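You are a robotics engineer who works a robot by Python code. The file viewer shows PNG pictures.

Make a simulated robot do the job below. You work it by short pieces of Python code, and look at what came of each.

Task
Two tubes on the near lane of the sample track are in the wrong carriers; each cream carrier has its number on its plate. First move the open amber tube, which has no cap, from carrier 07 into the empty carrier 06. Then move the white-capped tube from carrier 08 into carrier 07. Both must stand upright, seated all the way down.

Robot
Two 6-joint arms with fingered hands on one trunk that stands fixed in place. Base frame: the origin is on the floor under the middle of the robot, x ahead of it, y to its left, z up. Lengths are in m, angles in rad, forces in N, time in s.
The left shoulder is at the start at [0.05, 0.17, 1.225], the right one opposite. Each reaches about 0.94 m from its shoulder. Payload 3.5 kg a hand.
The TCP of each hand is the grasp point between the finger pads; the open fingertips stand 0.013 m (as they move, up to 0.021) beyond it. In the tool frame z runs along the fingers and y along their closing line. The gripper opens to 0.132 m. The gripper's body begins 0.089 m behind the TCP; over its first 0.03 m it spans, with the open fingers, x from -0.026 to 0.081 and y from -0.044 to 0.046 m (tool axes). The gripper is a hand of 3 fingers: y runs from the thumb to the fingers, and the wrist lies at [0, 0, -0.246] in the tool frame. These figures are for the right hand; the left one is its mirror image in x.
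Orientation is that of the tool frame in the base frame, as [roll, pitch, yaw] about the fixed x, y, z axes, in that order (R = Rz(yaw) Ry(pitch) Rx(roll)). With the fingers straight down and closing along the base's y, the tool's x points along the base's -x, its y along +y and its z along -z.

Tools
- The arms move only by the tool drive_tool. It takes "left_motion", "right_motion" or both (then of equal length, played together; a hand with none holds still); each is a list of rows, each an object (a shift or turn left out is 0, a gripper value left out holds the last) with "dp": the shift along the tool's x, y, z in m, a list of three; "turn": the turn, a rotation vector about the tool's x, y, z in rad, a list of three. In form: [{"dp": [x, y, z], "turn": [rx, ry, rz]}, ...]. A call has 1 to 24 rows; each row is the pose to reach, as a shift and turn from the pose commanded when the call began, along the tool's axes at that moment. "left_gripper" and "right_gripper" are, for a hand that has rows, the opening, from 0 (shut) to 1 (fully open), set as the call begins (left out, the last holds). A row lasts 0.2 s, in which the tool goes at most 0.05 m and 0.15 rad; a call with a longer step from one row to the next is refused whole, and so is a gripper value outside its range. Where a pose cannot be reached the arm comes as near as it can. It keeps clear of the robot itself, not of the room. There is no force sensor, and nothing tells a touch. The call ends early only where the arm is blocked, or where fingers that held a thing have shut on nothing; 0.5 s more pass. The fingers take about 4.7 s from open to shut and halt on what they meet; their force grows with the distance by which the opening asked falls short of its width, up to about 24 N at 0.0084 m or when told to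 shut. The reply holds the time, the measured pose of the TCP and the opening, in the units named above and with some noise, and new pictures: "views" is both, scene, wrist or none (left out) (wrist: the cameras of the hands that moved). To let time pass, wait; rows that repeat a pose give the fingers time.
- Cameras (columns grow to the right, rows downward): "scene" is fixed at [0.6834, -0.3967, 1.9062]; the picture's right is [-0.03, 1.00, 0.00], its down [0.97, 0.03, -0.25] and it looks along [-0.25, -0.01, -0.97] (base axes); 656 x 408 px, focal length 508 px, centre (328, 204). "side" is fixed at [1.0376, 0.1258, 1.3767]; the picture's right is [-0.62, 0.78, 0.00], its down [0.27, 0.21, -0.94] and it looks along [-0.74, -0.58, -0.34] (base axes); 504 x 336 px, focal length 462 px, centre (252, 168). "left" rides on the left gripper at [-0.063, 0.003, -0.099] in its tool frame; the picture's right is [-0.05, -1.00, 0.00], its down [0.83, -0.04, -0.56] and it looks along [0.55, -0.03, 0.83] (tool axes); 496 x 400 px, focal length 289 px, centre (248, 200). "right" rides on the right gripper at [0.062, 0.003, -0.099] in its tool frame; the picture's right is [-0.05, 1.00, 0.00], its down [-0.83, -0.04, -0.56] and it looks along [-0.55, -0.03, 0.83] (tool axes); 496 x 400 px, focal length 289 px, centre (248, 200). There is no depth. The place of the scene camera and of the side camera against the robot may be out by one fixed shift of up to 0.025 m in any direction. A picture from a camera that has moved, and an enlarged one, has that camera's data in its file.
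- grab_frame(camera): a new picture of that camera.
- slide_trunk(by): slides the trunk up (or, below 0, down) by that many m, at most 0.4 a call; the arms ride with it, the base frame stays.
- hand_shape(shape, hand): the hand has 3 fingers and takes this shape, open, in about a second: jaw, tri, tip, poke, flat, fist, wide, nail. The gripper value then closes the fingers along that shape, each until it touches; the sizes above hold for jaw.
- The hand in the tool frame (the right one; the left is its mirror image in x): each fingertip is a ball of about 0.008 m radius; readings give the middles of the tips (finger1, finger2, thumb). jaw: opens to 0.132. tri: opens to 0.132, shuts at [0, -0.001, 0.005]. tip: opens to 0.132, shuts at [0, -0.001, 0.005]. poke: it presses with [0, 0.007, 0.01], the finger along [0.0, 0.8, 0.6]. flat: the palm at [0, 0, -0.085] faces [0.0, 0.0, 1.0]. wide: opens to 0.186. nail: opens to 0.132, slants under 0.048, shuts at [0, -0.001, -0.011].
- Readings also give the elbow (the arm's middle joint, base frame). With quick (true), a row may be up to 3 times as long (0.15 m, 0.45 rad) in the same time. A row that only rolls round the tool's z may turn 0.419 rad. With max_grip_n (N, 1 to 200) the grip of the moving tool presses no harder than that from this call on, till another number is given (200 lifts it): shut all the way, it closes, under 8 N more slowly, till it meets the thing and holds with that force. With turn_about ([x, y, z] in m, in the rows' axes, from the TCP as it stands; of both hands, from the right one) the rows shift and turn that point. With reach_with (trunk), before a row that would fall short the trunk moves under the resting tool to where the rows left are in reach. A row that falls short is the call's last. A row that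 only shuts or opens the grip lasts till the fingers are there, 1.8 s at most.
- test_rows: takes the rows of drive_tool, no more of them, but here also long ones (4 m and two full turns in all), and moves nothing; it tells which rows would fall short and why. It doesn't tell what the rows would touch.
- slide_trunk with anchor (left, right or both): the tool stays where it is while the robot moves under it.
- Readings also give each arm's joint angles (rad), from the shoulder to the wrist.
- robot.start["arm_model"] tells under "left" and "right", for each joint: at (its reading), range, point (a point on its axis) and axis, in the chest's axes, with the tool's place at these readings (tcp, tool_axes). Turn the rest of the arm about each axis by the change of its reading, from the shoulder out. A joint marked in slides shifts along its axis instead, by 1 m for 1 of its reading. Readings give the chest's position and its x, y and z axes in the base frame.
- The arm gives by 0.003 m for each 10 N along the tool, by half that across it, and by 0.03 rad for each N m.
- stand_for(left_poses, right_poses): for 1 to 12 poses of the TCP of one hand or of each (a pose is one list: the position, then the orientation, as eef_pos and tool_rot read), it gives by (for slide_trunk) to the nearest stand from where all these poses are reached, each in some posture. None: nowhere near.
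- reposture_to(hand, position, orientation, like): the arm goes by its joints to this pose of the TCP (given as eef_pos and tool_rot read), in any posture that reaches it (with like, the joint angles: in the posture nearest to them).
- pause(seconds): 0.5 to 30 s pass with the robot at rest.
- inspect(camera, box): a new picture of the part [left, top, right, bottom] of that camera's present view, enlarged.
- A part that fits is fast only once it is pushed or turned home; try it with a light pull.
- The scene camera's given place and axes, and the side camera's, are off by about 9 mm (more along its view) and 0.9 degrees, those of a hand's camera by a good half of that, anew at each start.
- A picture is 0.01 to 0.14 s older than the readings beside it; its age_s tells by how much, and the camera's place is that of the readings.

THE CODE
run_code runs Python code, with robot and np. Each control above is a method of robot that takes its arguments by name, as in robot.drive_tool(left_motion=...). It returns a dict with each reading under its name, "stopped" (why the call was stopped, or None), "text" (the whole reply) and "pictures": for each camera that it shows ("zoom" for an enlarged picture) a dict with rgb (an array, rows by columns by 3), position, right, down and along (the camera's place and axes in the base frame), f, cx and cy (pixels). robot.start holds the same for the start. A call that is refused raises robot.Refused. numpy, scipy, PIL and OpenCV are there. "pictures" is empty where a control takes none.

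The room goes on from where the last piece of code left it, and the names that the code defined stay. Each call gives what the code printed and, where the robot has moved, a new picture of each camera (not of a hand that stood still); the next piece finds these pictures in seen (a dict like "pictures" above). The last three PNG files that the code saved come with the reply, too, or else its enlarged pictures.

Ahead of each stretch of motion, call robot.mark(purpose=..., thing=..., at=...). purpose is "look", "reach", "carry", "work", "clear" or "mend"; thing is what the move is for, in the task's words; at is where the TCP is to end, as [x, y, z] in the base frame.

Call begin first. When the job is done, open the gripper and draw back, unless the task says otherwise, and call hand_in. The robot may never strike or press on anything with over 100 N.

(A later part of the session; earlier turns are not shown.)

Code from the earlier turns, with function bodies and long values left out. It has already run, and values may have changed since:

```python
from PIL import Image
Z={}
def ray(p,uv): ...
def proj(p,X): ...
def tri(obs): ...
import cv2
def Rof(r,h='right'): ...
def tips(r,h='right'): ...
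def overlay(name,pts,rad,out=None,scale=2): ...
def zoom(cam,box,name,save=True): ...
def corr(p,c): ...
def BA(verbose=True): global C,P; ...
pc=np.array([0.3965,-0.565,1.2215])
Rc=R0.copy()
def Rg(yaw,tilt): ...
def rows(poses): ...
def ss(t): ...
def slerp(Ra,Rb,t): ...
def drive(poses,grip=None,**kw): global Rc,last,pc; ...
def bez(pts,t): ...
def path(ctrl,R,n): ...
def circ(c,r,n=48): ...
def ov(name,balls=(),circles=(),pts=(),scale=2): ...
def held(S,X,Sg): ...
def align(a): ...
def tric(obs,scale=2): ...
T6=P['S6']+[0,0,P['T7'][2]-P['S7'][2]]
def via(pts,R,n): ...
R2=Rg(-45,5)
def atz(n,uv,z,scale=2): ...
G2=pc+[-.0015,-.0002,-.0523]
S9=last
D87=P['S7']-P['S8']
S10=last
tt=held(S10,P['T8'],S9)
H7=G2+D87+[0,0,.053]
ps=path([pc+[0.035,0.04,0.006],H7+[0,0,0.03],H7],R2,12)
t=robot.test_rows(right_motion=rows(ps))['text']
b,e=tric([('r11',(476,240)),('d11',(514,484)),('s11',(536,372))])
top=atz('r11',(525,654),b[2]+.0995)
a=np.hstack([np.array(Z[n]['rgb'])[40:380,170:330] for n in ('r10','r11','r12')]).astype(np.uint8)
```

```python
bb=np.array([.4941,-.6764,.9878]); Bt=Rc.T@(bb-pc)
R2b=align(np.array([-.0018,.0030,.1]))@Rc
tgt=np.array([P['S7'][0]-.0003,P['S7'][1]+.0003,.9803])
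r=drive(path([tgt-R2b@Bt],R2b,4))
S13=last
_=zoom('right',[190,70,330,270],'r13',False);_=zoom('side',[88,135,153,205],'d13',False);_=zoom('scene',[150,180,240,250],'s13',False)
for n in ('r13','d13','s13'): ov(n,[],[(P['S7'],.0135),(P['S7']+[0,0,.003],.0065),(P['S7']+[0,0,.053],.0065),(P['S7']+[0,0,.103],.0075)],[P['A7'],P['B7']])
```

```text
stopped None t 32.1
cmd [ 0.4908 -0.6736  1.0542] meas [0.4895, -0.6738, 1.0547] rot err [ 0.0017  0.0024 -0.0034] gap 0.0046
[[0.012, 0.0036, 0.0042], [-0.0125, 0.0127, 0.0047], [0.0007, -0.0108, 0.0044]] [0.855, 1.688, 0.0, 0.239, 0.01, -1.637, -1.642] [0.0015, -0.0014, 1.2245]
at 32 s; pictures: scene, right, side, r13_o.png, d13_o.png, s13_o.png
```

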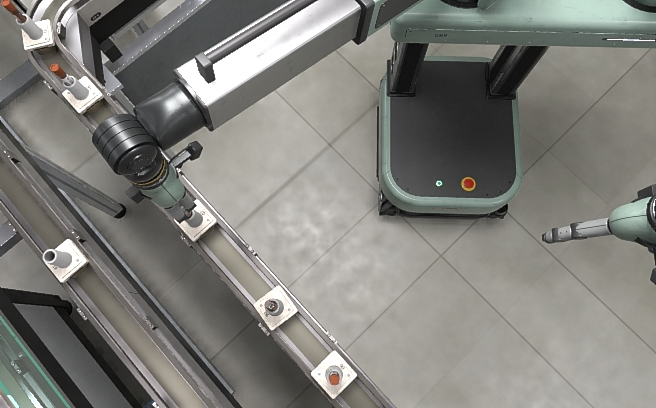

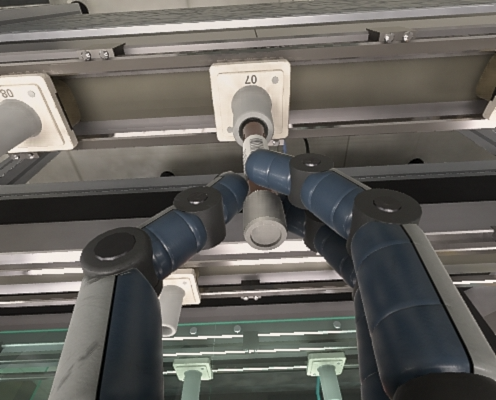

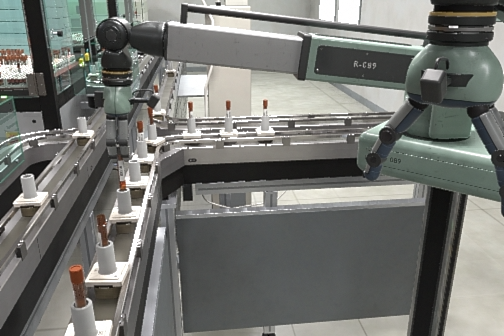

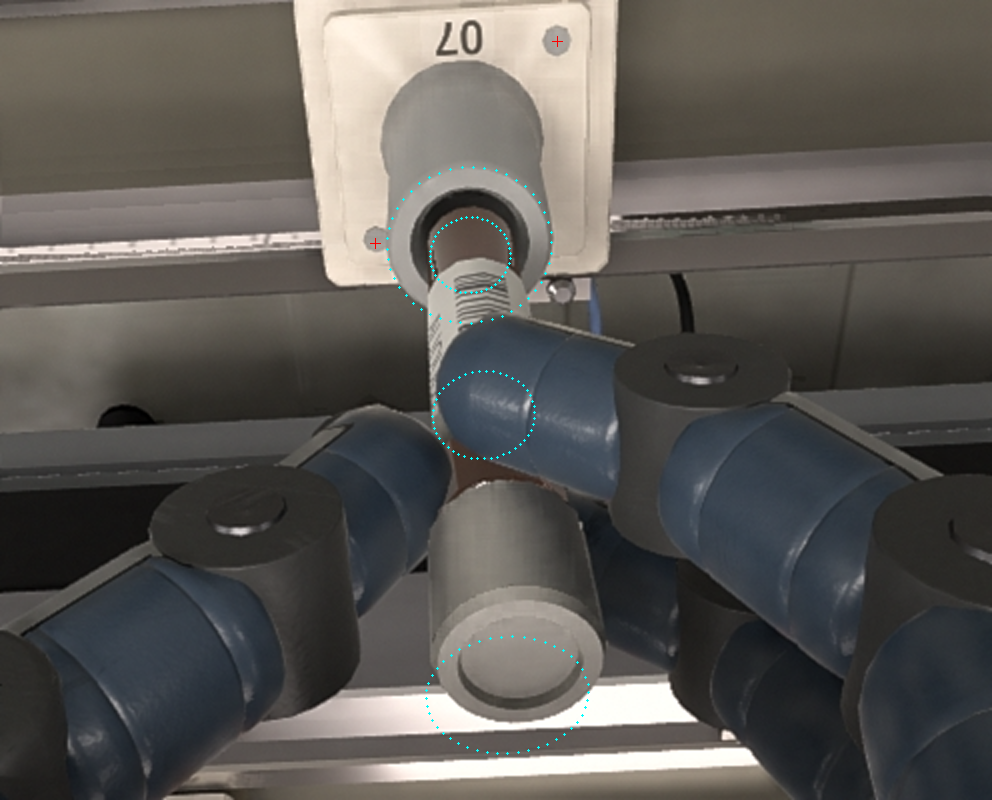

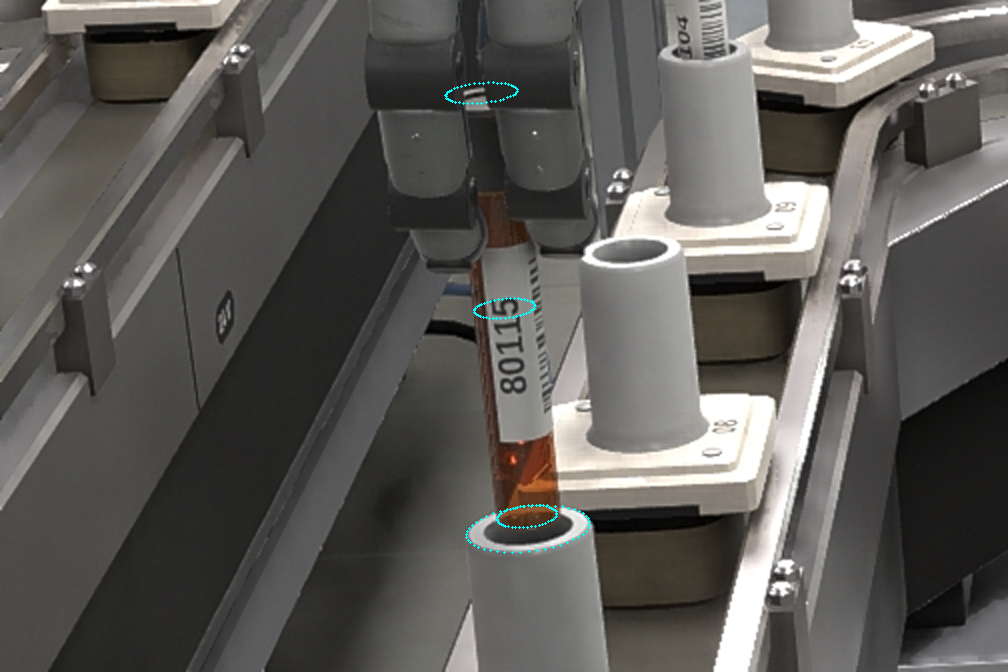

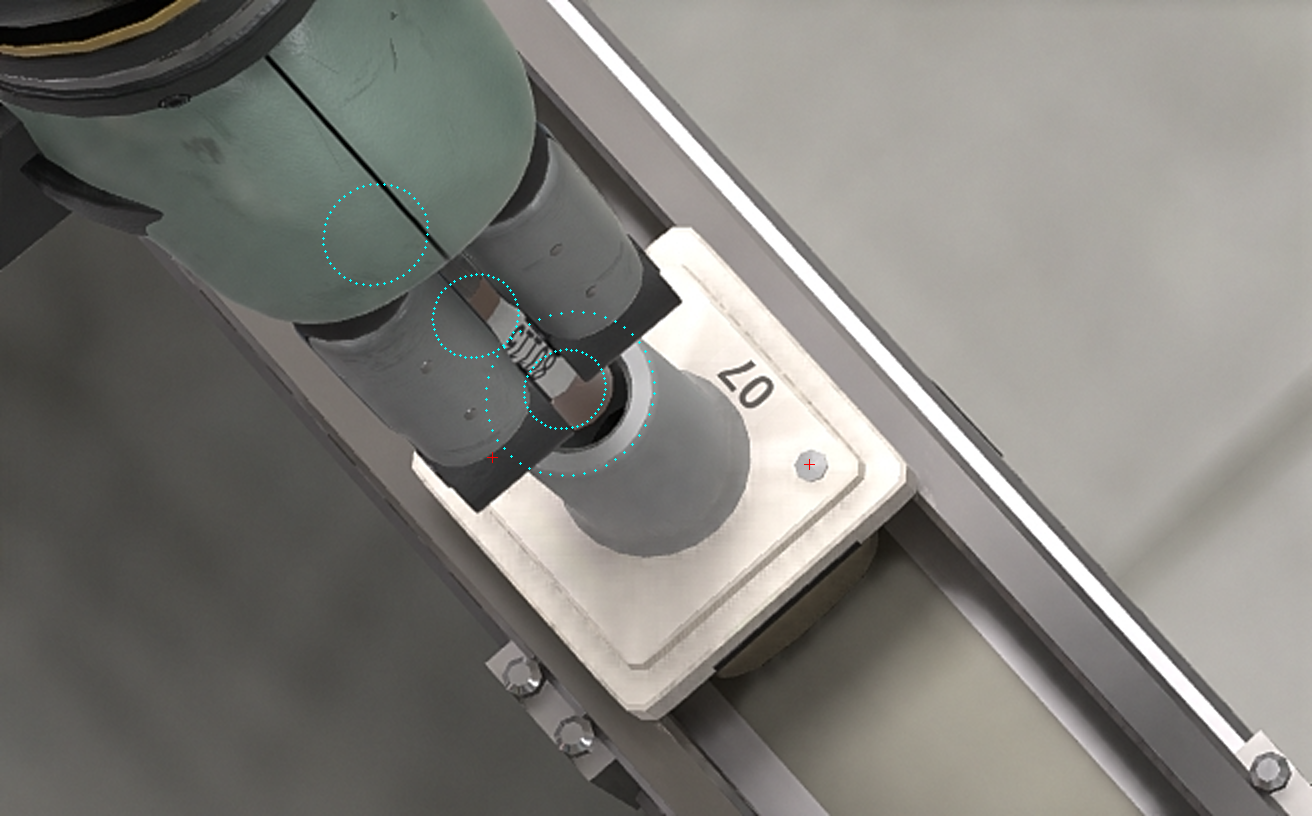

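```python
r=drive(path([[pc[0]+.0002,pc[1]-.0005,1.0078]],Rc,9))
S14=last
T7b=P['S7']+[0,0,P['T8'][2]-P['S8'][2]]
_=zoom('right',[190,70,330,270],'r14',False);_=zoom('side',[88,145,153,220],'d14',False)
for n in ('r14','d14'): ov(n,[],[(P['S7'],.0135),(P['S7'],.0065),(T7b,.0075)],[P['A7'],P['B7']])
```

```text
stopped None t 34.1
cmd [ 0.491  -0.6741  1.0078] meas [0.4904, -0.6734, 1.0082] rot err [ 0.0017 -0.0006 -0.0034] gap 0.0047
[[0.012, 0.0036, 0.0042], [-0.0125, 0.0127, 0.0047], [0.0007, -0.0108, 0.0044]] [0.855, 1.618, 0.0, 0.236, 0.01, -1.567, -1.642] [0.0015, -0.0013, 1.2245]
at 34 s; pictures: scene, right, side, r14_o.png, d14_o.png
```

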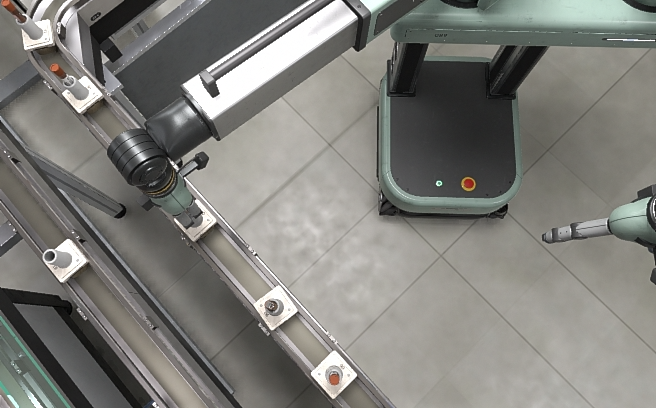

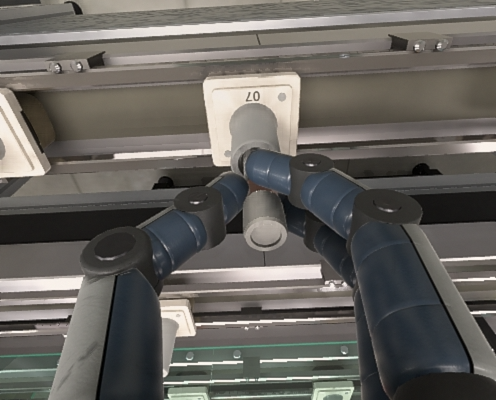

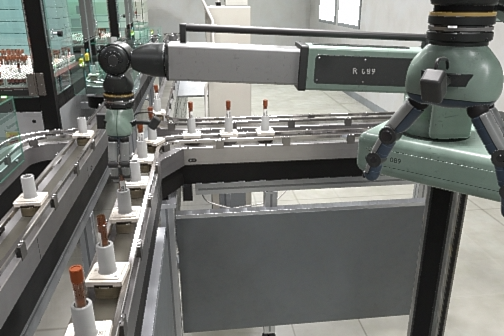

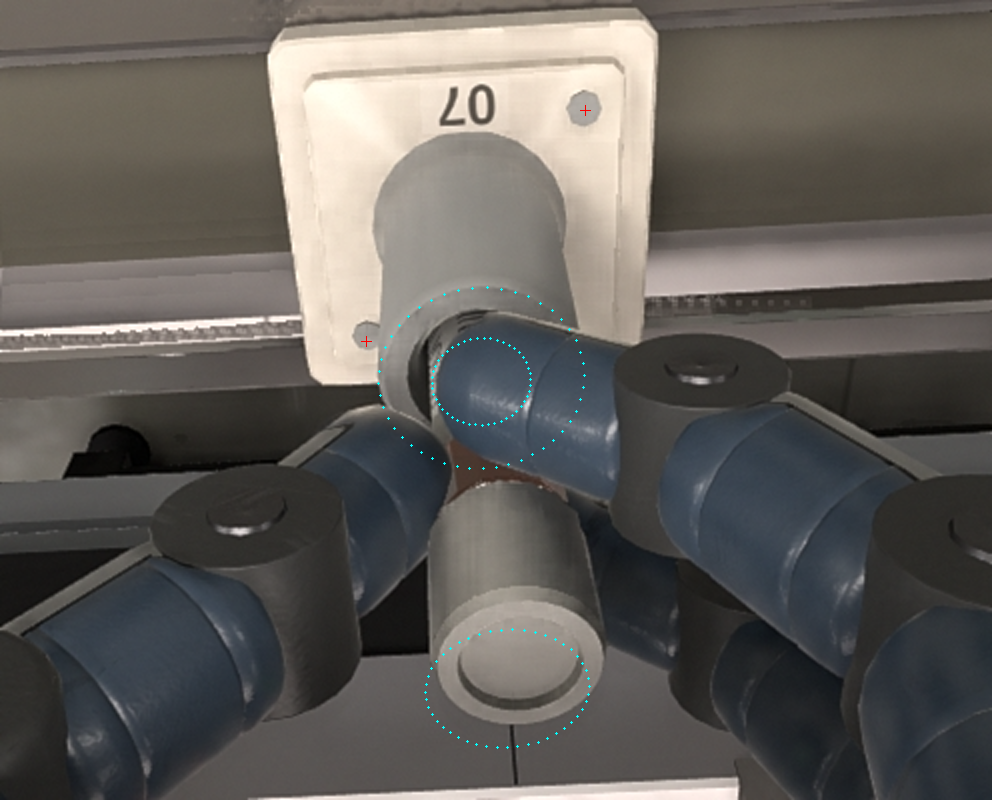

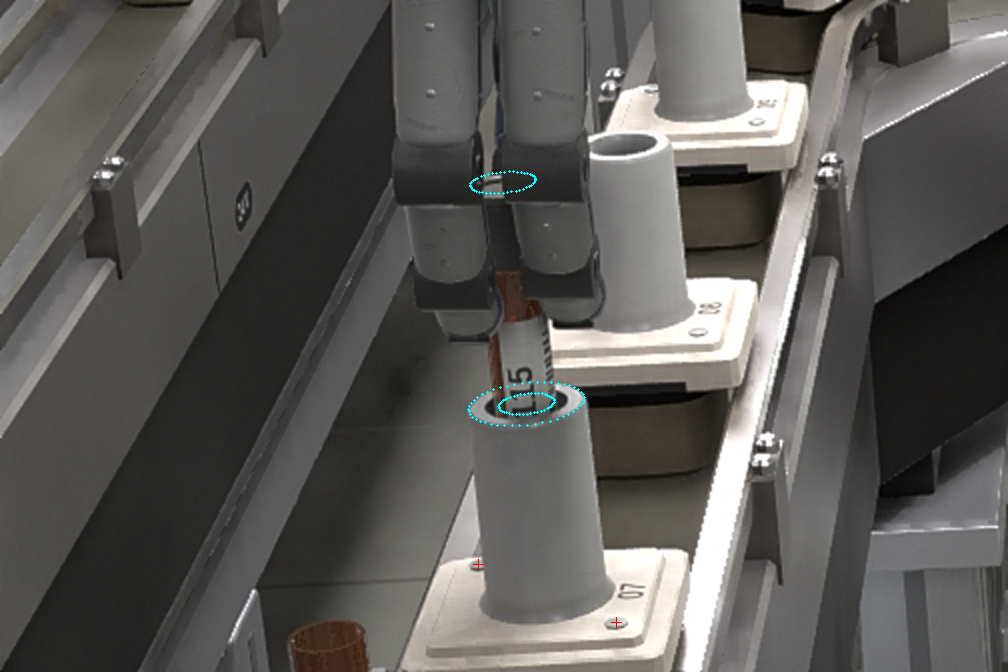

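```python
end=pc+[-.06,.06,.16]
robot.mark(purpose='clear',thing='white-capped tube in carrier 07',at=[float(v) for v in end])
r=drive([(pc,Rc)],grip=0.25)
assert r['right_finger_gap']>0.027 and not r['stopped']
r=drive(via([pc+[0,0,.03],pc+[-.001,.001,.06],pc+[-.022,.022,.11],end],Rc,13),grip=0.8)
_=zoom('side',[50,135,190,300],'dF',False);_=zoom('scene',[160,180,240,250],'sF7',False);_=zoom('scene',[235,272,315,342],'sF6',False)
for n in ('dF','sF7','sF6'): ov(n,[],[(T7b,.0075),(T6,.0065)],[P[k] for k in ('A7','B7','A6','B6','A8')])
```

```text
stopped None t 35.3
cmd [ 0.491  -0.6741  1.0078] meas [0.4903, -0.6729, 1.0076] rot err [ 0.0006  0.0034 -0.0054] gap 0.0346
[[0.012, 0.0257, 0.0047], [-0.0124, 0.0245, 0.0047], [0.0003, -0.0253, 0.004]] [0.855, 1.616, 0.0, 0.236, 0.01, -1.566, -1.642] [0.0015, -0.0014, 1.2245]
stopped None t 38.3
cmd [ 0.431  -0.6141  1.1678] meas [0.4296, -0.6132, 1.1678] rot err [ 0.0018  0.0004 -0.0024] gap 0.1051
[[0.0125, 0.06, 0.0055], [-0.0118, 0.0608, 0.0051], [0.0004, -0.0624, 0.0037]] [0.866, 1.894, 0.0, 0.182, 0.012, -1.841, -1.651] [0.0014, -0.0012, 1.2245]
at 38 s; pictures: scene, right, side, dF_o.png, sF7_o.png, sF6_o.png
```

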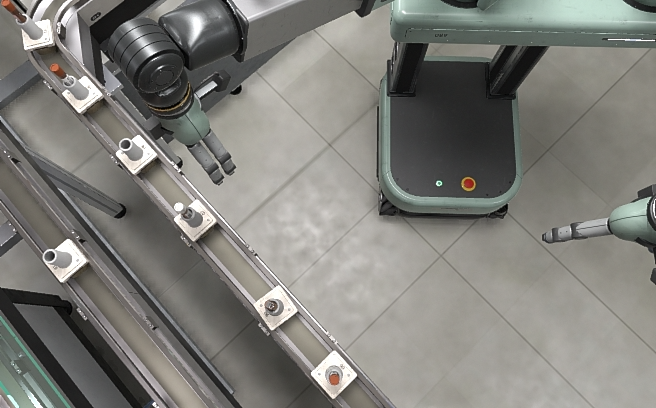

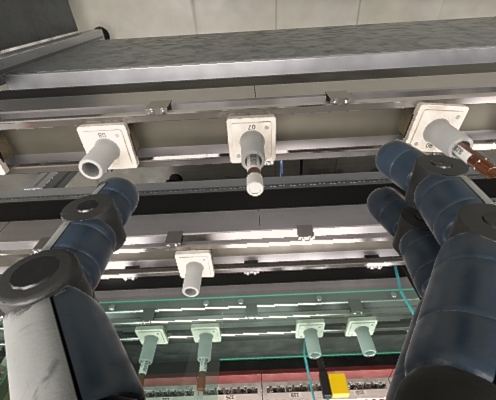

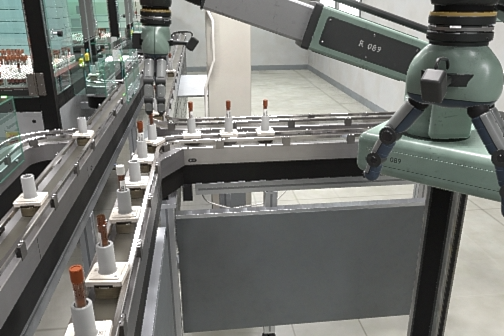

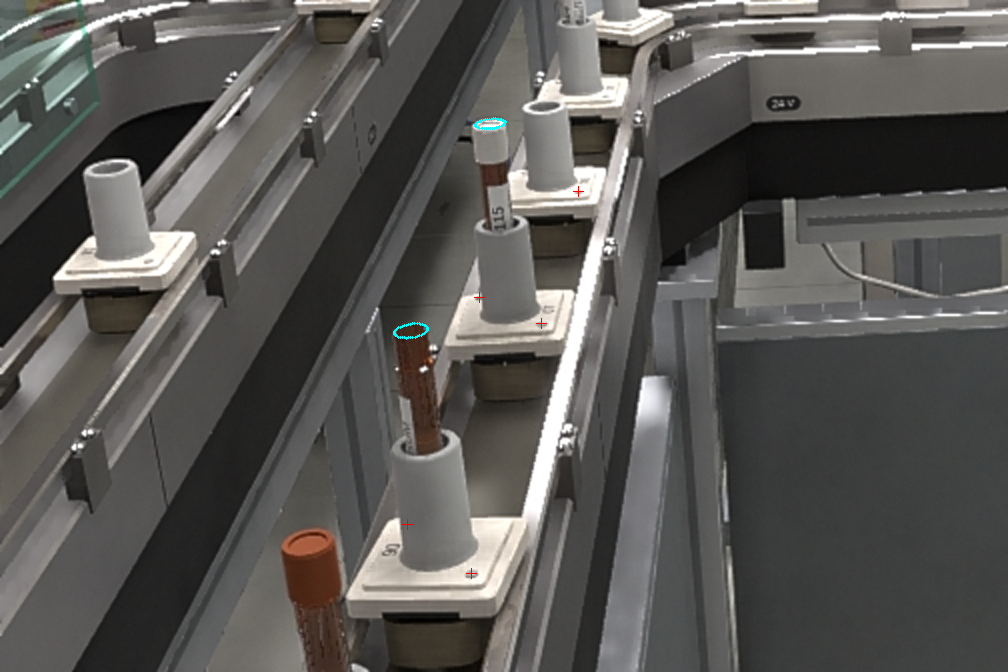

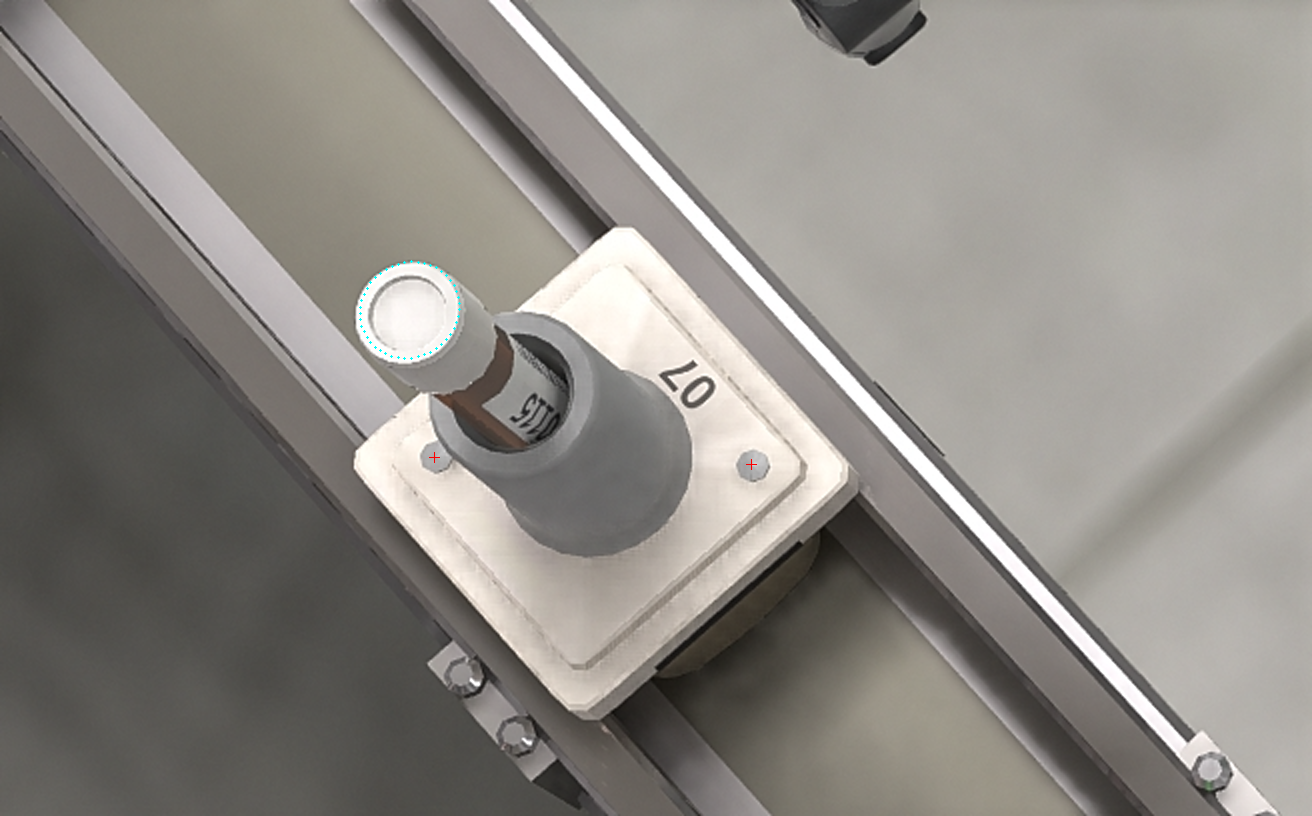

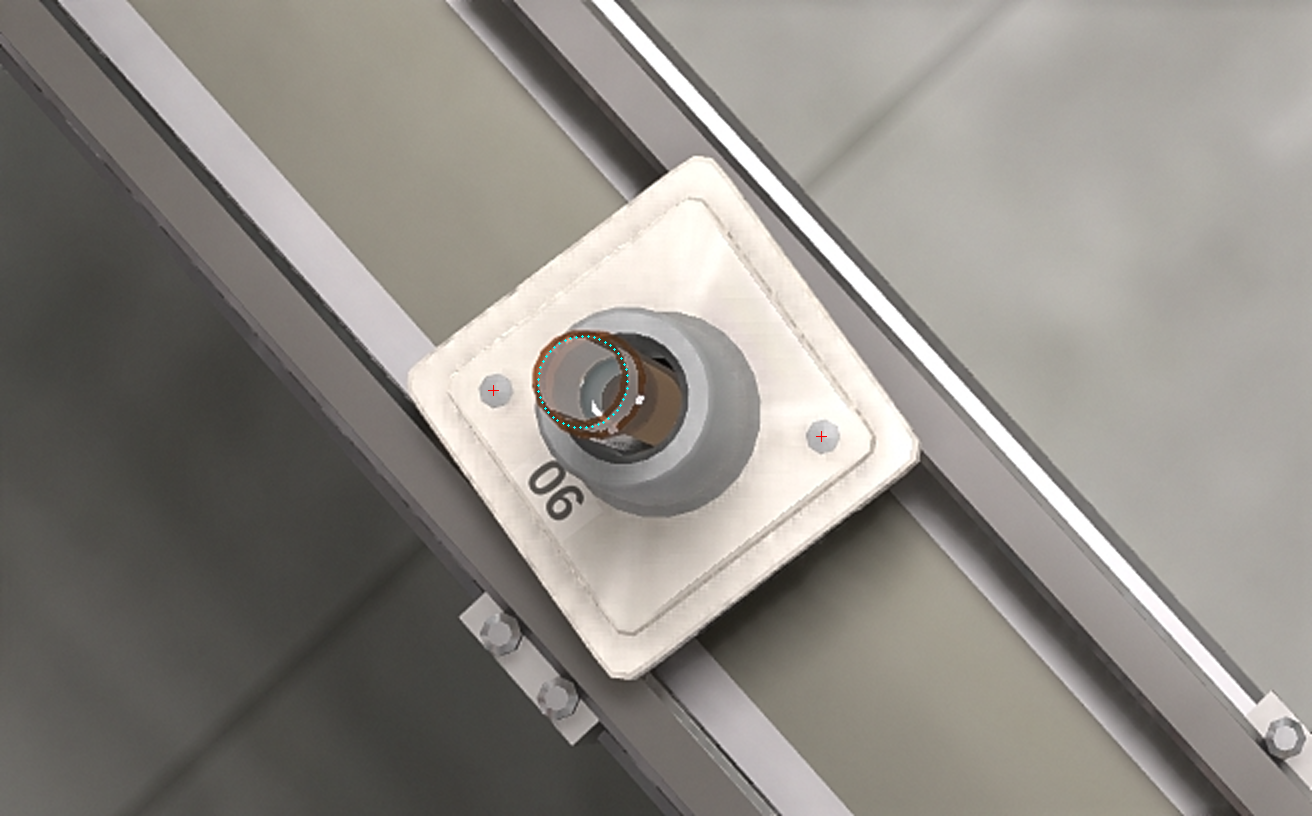

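Request:
hand_in()

```text
Handed in.
```

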